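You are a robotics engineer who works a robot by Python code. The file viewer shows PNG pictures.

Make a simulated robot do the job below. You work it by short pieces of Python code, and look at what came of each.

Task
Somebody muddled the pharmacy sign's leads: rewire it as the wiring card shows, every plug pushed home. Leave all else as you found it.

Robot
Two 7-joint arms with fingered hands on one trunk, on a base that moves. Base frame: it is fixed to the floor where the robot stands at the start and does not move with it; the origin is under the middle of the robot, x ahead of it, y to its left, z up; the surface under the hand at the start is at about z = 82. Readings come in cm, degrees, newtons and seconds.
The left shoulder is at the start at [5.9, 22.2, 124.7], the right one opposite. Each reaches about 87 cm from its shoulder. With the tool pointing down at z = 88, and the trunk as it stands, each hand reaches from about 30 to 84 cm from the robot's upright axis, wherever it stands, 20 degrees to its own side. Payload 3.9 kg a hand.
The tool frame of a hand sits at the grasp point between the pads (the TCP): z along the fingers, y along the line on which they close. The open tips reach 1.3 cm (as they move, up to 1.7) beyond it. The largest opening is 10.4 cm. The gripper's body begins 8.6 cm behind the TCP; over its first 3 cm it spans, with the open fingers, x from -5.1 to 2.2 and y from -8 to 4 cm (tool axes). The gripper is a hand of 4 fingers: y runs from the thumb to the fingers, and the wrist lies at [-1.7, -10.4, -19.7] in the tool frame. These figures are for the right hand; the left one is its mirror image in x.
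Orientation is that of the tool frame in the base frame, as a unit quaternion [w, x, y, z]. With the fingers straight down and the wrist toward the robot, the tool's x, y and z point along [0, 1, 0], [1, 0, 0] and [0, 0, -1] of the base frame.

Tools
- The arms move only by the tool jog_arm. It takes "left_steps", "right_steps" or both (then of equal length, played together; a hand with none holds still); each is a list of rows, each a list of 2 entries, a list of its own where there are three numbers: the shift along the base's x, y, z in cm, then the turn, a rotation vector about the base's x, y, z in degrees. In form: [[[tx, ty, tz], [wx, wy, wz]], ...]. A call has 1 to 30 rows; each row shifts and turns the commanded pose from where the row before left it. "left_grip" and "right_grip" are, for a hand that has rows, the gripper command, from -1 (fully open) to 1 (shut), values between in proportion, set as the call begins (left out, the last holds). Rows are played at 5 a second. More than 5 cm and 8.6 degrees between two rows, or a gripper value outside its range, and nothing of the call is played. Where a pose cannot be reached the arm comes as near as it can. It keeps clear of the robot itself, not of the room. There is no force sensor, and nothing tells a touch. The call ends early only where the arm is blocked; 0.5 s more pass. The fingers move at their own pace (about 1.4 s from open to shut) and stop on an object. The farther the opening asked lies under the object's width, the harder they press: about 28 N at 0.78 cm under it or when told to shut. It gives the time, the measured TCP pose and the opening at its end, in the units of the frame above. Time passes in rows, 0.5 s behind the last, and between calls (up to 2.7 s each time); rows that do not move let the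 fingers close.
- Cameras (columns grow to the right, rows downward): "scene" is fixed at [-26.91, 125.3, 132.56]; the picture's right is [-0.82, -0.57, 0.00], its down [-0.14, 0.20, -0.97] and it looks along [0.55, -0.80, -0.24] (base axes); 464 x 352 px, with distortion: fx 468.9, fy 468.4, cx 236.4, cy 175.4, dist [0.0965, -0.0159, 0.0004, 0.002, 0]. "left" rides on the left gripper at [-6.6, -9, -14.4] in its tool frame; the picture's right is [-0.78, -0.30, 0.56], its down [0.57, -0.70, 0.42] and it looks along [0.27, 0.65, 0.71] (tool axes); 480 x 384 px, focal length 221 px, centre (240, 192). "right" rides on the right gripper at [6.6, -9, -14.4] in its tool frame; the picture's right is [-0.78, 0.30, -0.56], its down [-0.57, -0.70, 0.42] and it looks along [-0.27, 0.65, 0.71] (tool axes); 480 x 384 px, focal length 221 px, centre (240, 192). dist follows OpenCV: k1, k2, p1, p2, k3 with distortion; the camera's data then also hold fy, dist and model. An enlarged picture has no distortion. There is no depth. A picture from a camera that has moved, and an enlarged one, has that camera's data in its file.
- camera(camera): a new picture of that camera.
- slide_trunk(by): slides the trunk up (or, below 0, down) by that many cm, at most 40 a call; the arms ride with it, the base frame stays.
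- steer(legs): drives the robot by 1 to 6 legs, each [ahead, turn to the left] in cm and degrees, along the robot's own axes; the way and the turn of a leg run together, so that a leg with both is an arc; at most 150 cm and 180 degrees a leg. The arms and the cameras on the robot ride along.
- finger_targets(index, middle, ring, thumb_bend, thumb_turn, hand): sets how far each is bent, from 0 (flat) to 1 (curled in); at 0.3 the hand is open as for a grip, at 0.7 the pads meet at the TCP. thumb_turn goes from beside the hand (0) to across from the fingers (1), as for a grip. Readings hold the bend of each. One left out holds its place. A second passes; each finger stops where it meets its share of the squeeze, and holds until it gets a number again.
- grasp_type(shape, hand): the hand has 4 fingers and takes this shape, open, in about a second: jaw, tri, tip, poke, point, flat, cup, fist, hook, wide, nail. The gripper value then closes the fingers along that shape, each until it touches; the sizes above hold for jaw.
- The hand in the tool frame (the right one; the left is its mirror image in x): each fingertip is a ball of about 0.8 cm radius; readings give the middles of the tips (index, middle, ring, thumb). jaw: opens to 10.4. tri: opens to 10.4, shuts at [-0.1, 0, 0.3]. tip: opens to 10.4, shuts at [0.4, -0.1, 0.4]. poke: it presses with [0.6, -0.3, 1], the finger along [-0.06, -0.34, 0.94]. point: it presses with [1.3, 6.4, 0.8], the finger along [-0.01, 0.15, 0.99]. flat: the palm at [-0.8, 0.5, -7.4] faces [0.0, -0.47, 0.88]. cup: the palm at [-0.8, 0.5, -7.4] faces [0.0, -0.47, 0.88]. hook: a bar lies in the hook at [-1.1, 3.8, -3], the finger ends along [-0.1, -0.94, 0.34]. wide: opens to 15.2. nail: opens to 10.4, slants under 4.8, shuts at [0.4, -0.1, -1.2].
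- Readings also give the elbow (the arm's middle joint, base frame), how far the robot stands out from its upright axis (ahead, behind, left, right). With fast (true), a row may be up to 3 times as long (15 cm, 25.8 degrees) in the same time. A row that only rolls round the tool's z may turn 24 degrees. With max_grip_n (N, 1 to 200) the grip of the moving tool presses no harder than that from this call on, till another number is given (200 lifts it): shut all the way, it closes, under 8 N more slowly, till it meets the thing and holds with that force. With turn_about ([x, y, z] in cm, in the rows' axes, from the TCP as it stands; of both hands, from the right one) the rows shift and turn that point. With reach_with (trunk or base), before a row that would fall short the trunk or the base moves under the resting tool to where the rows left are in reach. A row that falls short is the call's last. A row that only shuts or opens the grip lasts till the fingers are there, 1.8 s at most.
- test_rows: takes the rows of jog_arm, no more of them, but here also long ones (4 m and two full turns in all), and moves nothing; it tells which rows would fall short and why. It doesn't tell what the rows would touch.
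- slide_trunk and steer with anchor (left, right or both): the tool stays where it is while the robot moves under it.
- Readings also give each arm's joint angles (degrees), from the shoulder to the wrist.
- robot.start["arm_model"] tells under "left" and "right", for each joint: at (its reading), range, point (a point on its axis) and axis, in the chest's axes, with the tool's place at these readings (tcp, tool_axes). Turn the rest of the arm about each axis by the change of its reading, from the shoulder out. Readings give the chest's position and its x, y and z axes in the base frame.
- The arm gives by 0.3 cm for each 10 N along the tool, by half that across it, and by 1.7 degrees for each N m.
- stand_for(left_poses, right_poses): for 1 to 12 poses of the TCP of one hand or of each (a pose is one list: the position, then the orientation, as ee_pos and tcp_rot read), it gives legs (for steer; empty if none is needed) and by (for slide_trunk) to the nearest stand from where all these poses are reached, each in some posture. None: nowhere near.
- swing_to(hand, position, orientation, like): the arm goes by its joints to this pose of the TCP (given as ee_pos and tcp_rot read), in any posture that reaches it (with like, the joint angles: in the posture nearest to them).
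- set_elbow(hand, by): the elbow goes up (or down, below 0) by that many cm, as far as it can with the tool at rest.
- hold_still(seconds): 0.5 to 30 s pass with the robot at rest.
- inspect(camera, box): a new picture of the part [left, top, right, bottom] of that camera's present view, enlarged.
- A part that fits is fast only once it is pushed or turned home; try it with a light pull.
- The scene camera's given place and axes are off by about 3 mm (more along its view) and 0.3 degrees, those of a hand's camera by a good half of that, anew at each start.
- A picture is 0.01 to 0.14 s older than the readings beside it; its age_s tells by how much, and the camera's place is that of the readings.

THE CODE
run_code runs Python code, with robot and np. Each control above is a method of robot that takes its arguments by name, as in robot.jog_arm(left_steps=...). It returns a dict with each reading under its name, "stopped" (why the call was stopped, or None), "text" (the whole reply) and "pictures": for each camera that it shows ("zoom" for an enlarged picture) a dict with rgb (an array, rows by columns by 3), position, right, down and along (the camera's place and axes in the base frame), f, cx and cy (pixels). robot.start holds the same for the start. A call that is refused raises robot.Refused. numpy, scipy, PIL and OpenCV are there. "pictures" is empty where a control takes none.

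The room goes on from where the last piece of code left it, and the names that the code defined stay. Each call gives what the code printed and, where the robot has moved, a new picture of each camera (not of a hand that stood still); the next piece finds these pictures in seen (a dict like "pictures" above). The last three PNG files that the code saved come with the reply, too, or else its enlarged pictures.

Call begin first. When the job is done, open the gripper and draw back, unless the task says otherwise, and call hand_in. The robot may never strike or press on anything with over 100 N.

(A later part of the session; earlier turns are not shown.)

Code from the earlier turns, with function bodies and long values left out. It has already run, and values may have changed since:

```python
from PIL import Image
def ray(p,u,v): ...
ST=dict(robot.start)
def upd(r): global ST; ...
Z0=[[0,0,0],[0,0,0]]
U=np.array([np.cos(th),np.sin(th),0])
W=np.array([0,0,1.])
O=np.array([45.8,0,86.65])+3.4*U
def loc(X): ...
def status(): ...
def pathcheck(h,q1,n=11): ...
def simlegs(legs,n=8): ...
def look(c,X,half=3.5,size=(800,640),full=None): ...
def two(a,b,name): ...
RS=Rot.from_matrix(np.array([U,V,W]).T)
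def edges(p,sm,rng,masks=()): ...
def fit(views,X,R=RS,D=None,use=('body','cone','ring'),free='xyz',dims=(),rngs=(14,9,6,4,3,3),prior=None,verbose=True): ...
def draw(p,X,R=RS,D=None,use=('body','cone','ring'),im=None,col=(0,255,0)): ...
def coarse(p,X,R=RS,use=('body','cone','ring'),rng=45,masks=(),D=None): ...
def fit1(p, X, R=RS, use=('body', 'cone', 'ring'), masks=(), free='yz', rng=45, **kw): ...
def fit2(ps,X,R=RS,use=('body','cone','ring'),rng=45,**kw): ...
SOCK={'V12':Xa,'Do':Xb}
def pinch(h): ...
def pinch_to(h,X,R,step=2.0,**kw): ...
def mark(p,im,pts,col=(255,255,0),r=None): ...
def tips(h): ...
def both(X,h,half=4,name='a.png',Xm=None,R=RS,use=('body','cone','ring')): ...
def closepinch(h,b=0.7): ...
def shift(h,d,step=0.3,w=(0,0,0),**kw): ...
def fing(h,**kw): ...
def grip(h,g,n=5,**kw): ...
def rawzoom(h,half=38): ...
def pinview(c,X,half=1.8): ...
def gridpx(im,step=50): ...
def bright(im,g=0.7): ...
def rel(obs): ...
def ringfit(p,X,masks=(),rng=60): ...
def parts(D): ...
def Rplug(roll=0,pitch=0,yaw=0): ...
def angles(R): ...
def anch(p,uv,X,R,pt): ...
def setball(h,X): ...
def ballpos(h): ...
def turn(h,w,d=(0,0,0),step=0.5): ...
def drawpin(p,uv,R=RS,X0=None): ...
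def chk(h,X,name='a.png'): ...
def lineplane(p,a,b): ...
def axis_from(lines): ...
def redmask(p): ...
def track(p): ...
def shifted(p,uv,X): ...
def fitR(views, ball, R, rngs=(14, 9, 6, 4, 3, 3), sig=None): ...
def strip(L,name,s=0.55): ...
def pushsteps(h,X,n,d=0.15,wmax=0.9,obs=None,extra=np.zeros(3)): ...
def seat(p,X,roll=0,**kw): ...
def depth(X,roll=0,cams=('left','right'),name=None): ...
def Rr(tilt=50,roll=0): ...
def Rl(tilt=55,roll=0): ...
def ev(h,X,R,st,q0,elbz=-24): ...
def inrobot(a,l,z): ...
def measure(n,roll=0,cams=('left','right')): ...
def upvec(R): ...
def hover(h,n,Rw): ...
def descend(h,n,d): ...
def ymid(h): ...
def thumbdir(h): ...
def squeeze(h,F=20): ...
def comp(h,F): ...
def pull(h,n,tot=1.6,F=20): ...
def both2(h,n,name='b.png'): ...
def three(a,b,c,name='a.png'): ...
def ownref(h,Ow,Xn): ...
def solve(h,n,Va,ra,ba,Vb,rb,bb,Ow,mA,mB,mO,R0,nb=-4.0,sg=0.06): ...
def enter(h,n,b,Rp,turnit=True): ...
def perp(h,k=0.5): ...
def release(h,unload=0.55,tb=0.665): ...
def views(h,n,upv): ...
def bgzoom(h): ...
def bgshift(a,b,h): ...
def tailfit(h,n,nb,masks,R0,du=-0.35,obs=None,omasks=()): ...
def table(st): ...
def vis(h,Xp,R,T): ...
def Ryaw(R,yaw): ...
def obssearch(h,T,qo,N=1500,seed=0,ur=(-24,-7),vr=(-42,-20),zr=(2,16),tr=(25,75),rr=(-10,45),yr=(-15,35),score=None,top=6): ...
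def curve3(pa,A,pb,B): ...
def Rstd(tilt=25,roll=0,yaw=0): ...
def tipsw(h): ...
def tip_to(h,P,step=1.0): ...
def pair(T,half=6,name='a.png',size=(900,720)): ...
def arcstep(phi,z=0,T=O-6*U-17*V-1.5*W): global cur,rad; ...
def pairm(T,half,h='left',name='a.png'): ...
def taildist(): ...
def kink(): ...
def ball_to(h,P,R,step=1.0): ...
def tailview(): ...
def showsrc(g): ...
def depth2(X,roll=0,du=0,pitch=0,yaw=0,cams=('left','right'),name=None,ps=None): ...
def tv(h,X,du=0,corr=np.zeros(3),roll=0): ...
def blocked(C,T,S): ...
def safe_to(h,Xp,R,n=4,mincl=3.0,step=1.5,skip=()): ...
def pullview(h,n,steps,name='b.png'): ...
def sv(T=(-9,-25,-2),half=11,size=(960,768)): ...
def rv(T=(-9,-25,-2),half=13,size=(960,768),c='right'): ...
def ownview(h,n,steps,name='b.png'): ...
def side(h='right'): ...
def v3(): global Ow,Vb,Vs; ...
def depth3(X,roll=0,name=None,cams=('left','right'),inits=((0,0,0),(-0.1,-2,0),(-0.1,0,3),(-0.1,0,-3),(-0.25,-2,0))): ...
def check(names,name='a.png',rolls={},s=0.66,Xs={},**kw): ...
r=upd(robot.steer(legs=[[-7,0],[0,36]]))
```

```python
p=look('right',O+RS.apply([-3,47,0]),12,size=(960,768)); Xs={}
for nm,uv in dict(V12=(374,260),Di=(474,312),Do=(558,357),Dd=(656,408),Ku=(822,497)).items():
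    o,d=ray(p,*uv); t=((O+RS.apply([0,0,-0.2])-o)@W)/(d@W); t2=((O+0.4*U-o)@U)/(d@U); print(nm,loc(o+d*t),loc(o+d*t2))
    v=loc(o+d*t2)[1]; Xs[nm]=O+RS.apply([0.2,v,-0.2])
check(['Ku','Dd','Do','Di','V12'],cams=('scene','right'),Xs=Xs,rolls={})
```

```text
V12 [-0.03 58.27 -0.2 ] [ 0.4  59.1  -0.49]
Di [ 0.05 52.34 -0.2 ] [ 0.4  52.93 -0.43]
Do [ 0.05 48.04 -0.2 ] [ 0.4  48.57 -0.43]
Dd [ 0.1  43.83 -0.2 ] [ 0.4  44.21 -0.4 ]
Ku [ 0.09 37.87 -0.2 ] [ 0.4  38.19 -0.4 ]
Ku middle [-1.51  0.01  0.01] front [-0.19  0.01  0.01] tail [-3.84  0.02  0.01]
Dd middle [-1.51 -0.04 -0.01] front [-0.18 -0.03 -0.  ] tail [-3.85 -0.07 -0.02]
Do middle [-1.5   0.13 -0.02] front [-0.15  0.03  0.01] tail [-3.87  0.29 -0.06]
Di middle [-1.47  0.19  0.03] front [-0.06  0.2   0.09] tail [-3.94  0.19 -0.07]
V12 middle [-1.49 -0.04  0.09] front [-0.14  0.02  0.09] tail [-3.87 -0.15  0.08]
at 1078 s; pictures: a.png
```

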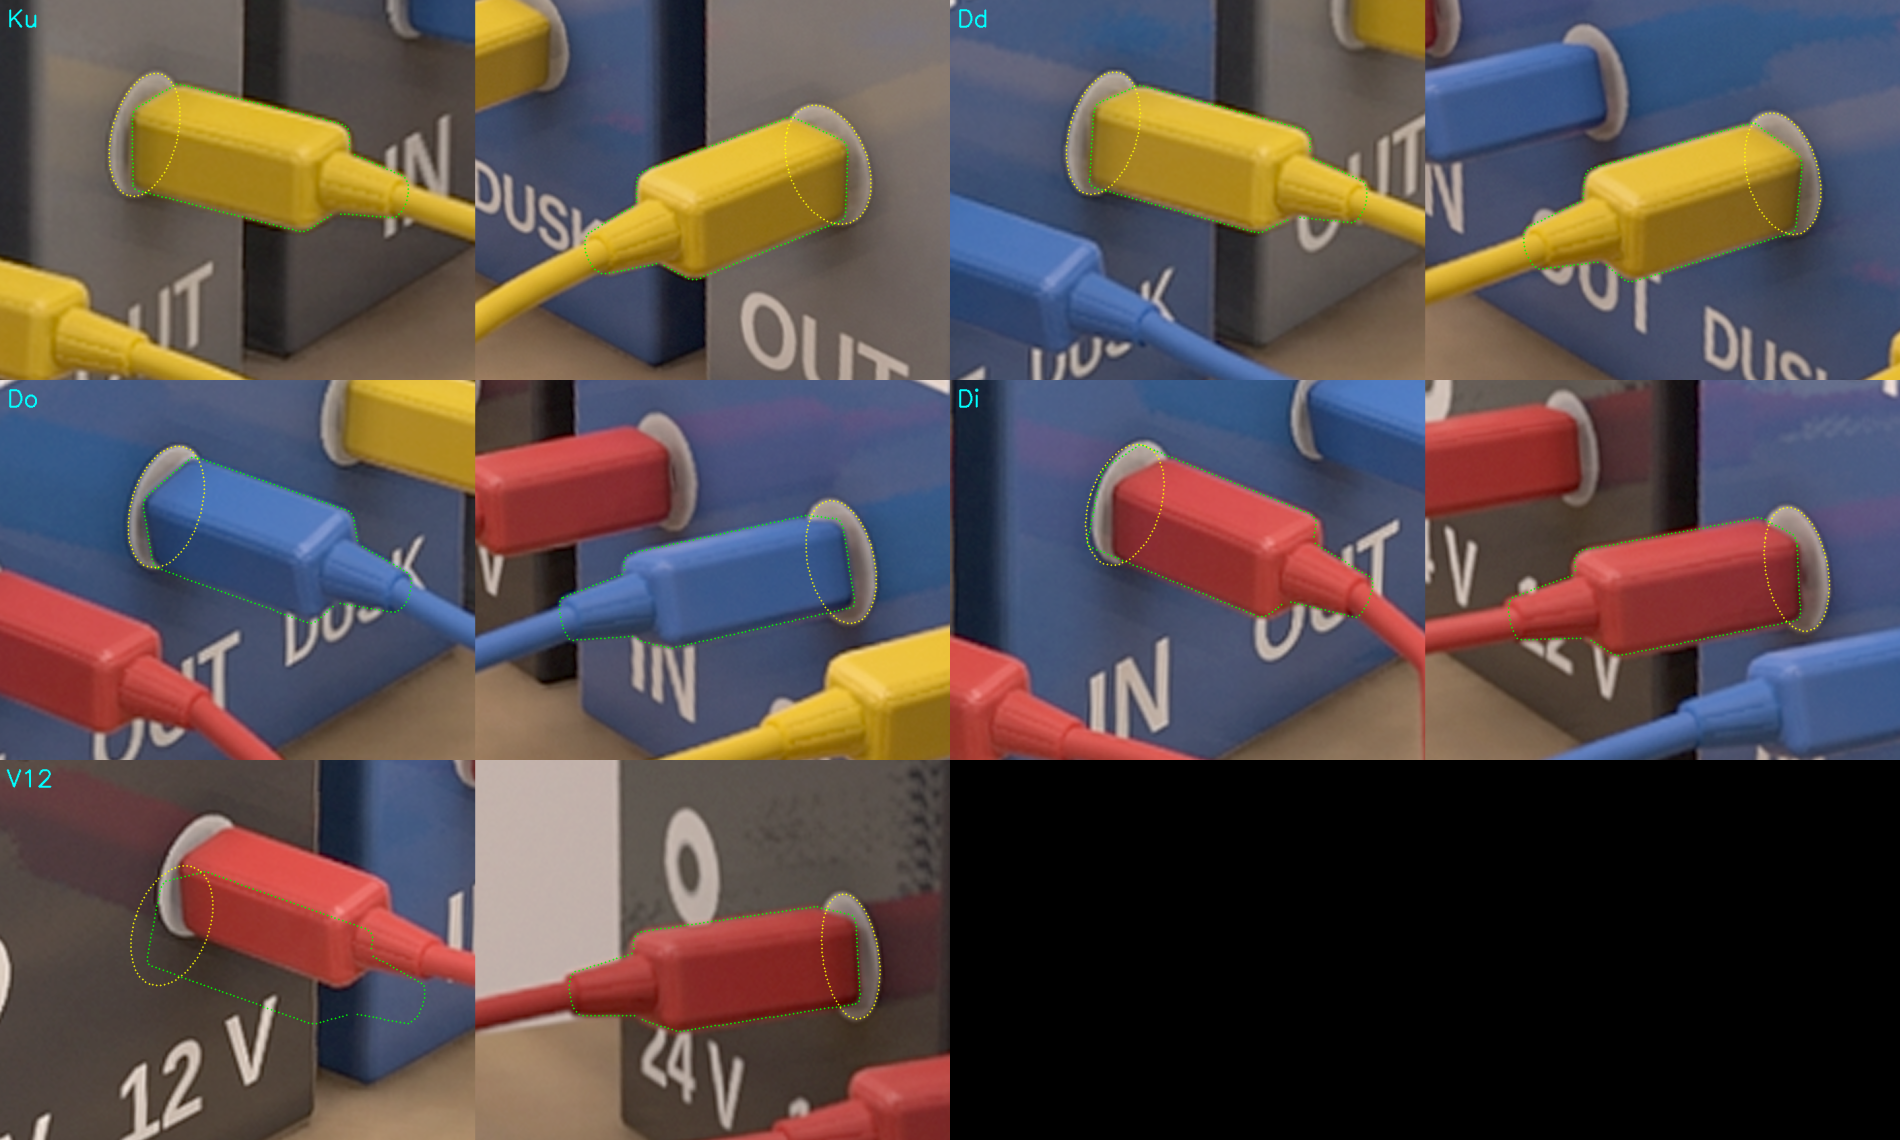

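```python
Xs['Di']=O+RS.apply([-0.12,52.3,-0.2]); Xs['V12']=O+RS.apply([-0.2,58.2,-0.2])
check(['Di','V12'],cams=('scene','right'),Xs=Xs,rolls={'V12':-5},s=1,inits=((0,0,0),(-0.1,0,0),(-0.2,0,-2),(-0.1,0,2)))
```

```text
Di middle [-1.52  0.14 -0.02] front [-0.23  0.06  0.02] tail [-3.81  0.28 -0.09]
V12 middle [-1.49  0.    0.03] front [-0.19  0.04  0.04] tail [-3.78 -0.06  0.02]
at 1078 s; pictures: a.png
```

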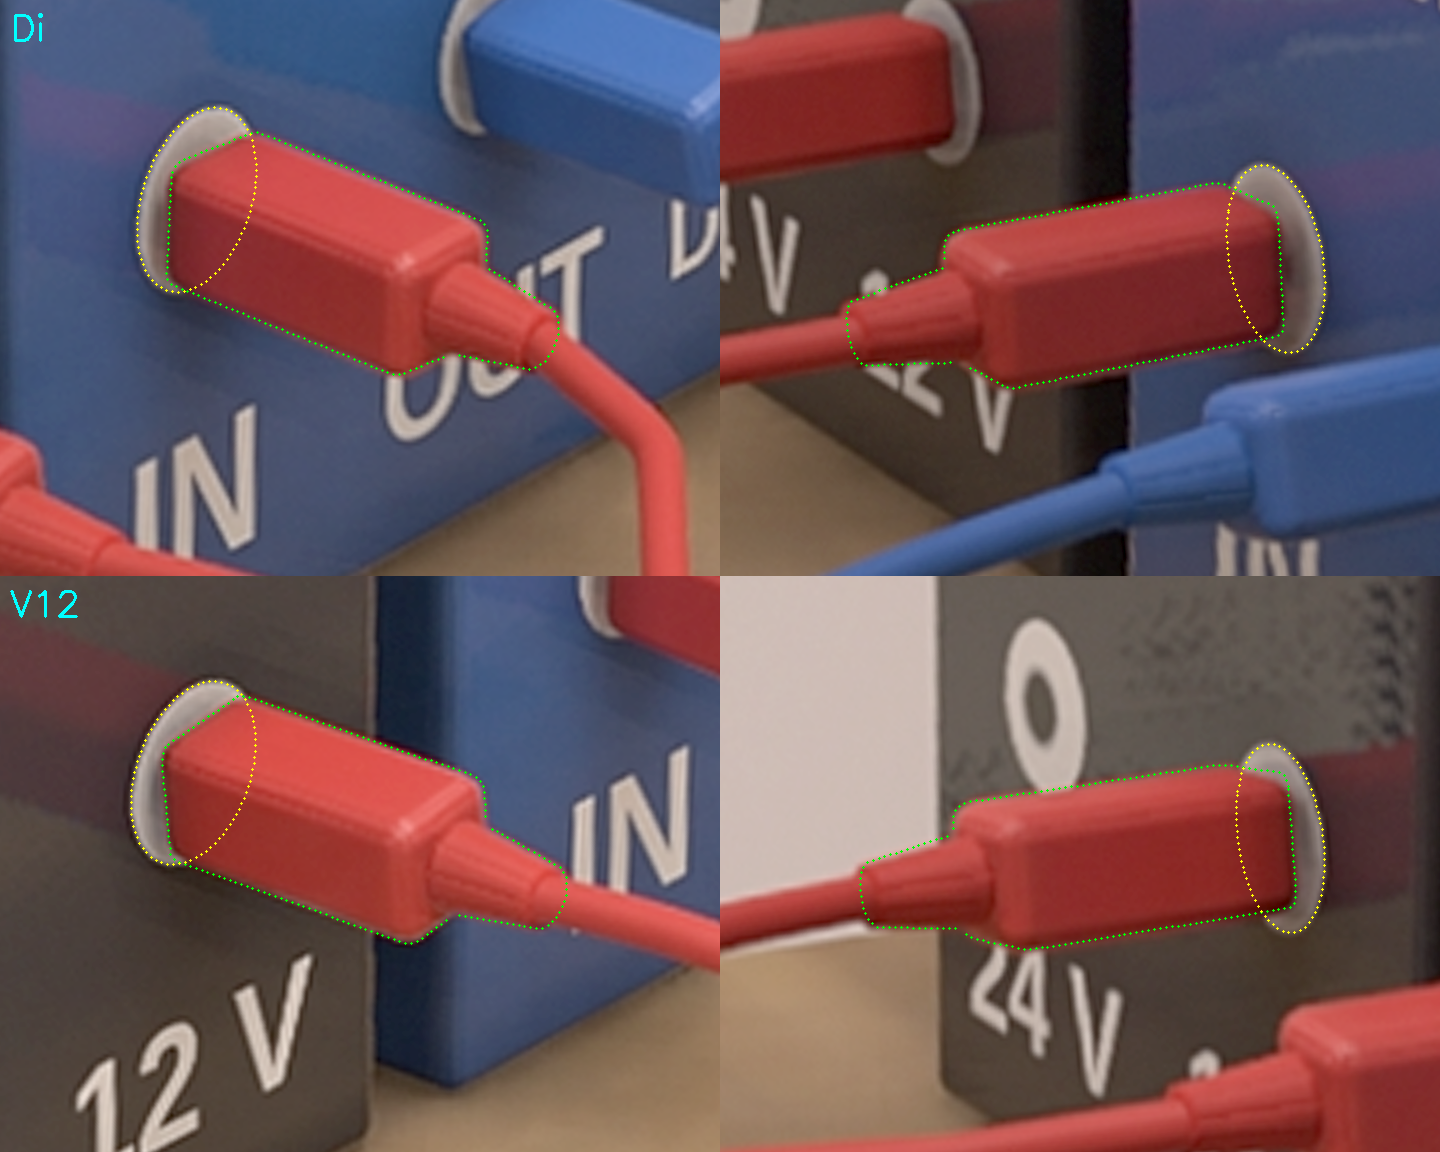

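```python
safe_to('right',O+RS.apply([-12,12,17]),Rr(55,2),3,mincl=2.5)
simlegs([[-14,0],[0,-12]])
r=upd(robot.steer(legs=[[-14,0],[0,-12]])); print(r['stopped'],ST['robot x, y, heading'],loc(pinch('left')),loc(pinch('right'))); status()
r=upd(robot.jog_arm(left_steps=[Z0]*8,right_steps=[Z0]*8,left_grip=-1,right_grip=-1)); print(r['stopped'],r['left_width'],r['right_width'],r['left_shape'],r['right_shape'])
c=look('scene',O+RS.apply([8,10,31]),24,size=(1100,880)); Image.fromarray(bright(c['rgb'],0.9)).save('a.png')
i1=look('scene',O+RS.apply([-6,14,-2]),17,size=(960,768)); i2=look('scene',O+RS.apply([-6,-22,-2]),14,size=(960,768))
two(bright(i1['rgb'],0.8),bright(i2['rgb'],0.8),'b.png')
```

```text
1 [-9.34 18.83 12.31] (9.9, 'letters', 'tips') (12.9, 'knuck', 'fore') [-4.0, 16.0, -39.0, 120.0, 1.0, -49.0, -55.0] [-49. -13.  18.] None
2 [-10.58  15.31  14.65] (11.1, 'letters', 'tips') (13.9, 'tips', 'knuck') [-8.0, 21.0, -37.0, 128.0, 2.0, -50.0, -56.0] [-51. -15.  20.] None
3 [-12.02  11.84  17.07] (13.0, 'letters', 'tips') (14.0, 'knuck', 'knuck') [-13.0, 26.0, -33.0, 137.0, 6.0, -50.0, -58.0] [-53. -18.  21.] None
[-14, 0] -> -26.5 5.1 14.8 (22.8, 'front', 'curl') (14.7, 'letters', 'tips') leg 62.9
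[0, -12] -> -26.5 5.1 2.8 (33.0, 'front', 'curl') (19.7, 'side', 'upper') leg 72.2
None [-27.09, 5.2, 3.4] [-27.05  18.87  34.55] [-27.67  -0.39  17.06]
clear L (33.4, 'front', 'curl') R (19.6, 'side', 'upper') arms (13.9, 'knuck', 'knuck')
None 9.2 10.18 tip tip
at 1094 s; pictures: scene, right, left, a.png, b.png
```

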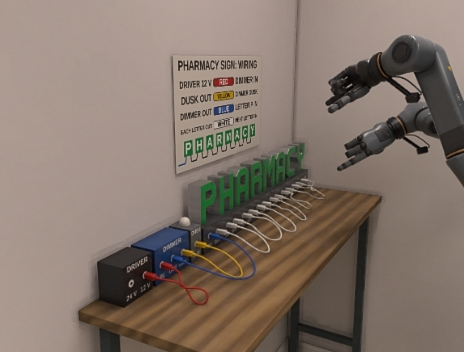

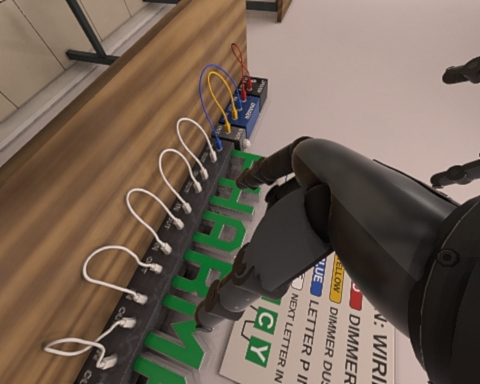

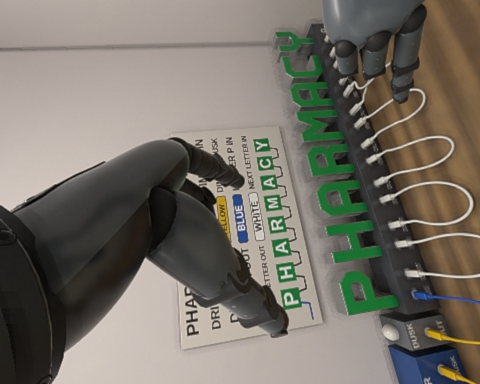

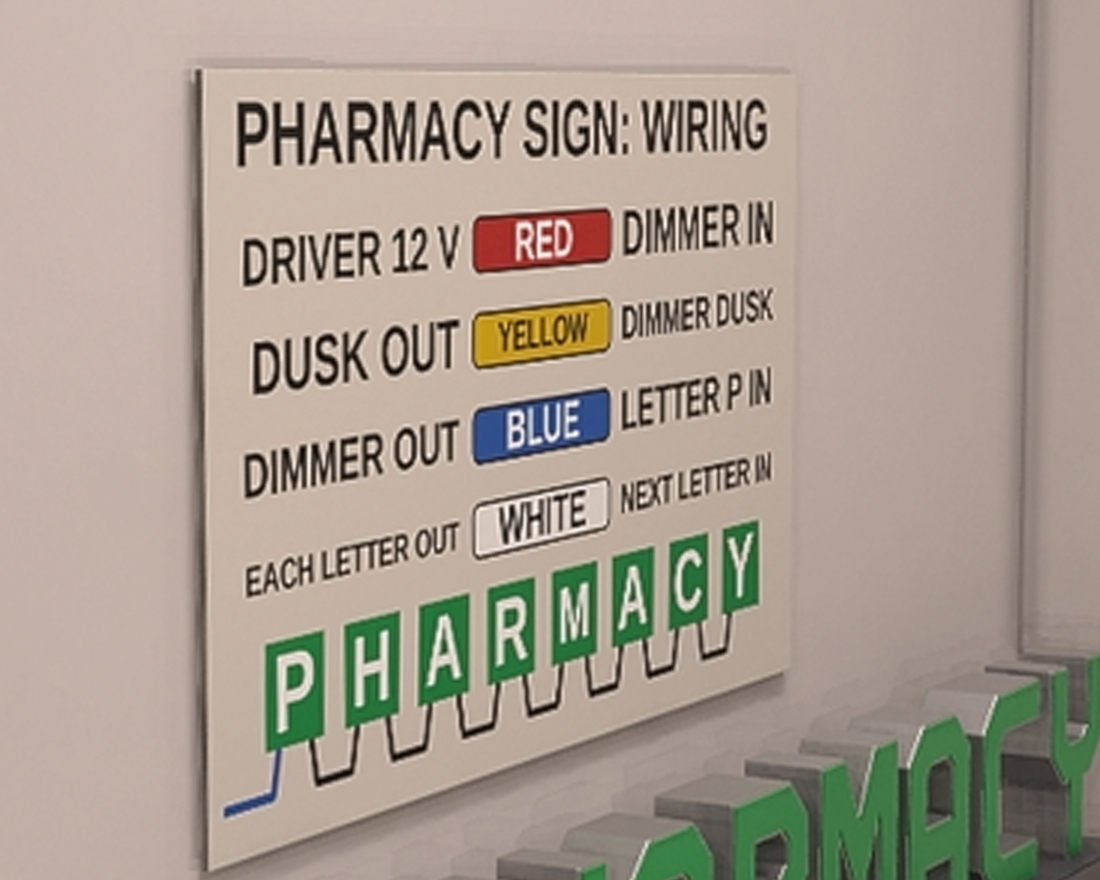

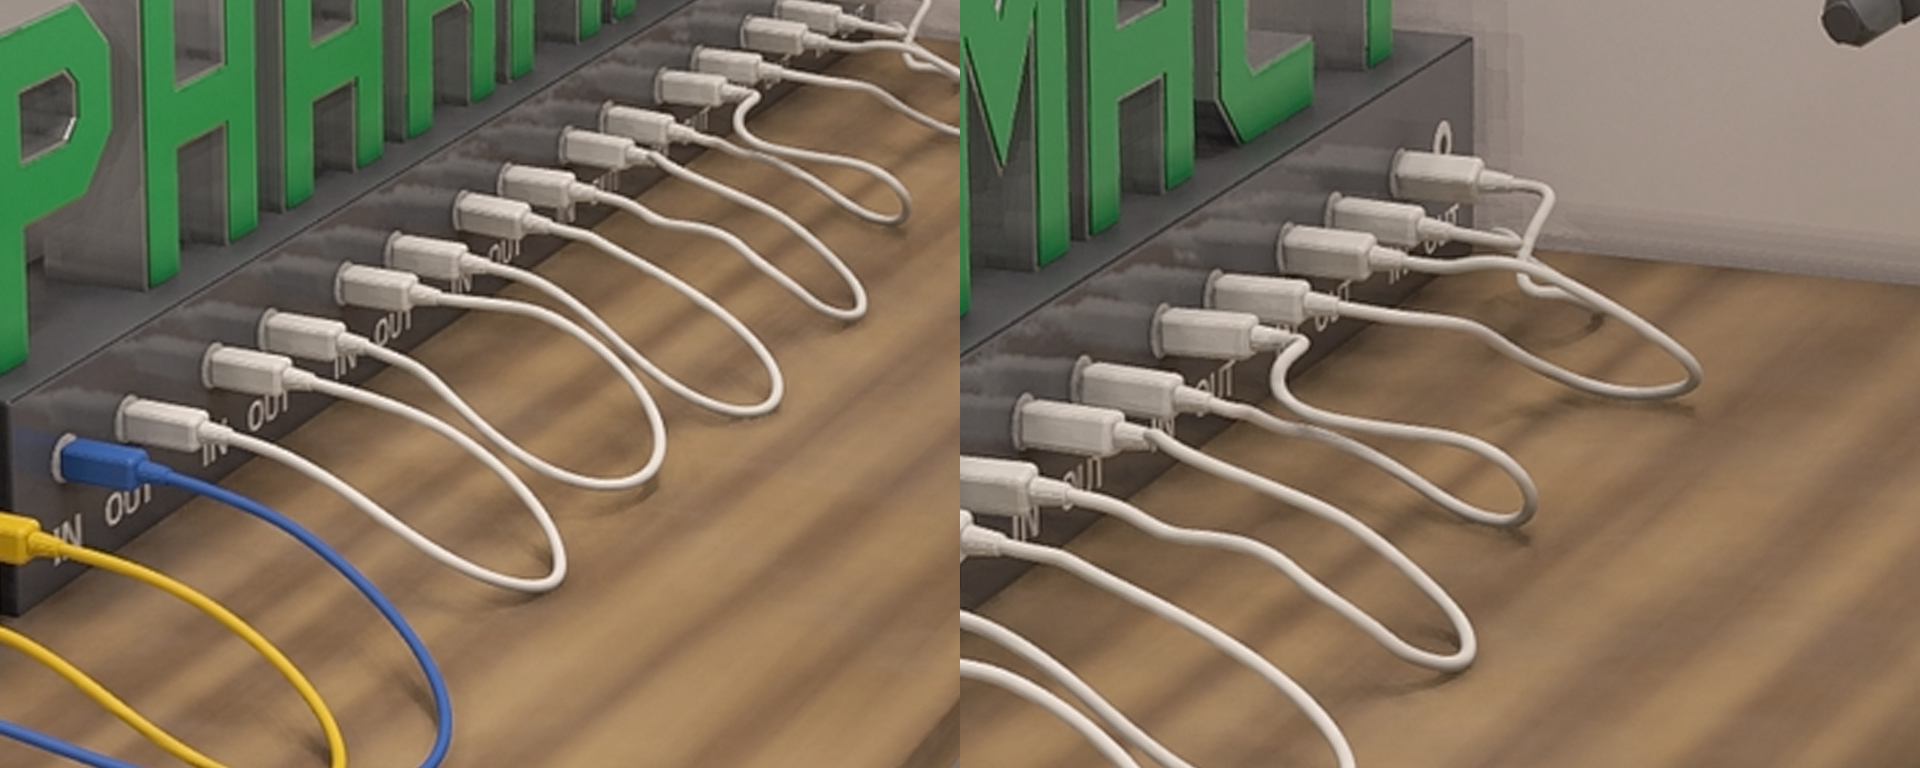

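Request:
hand_in()

```text
Handed in.
```

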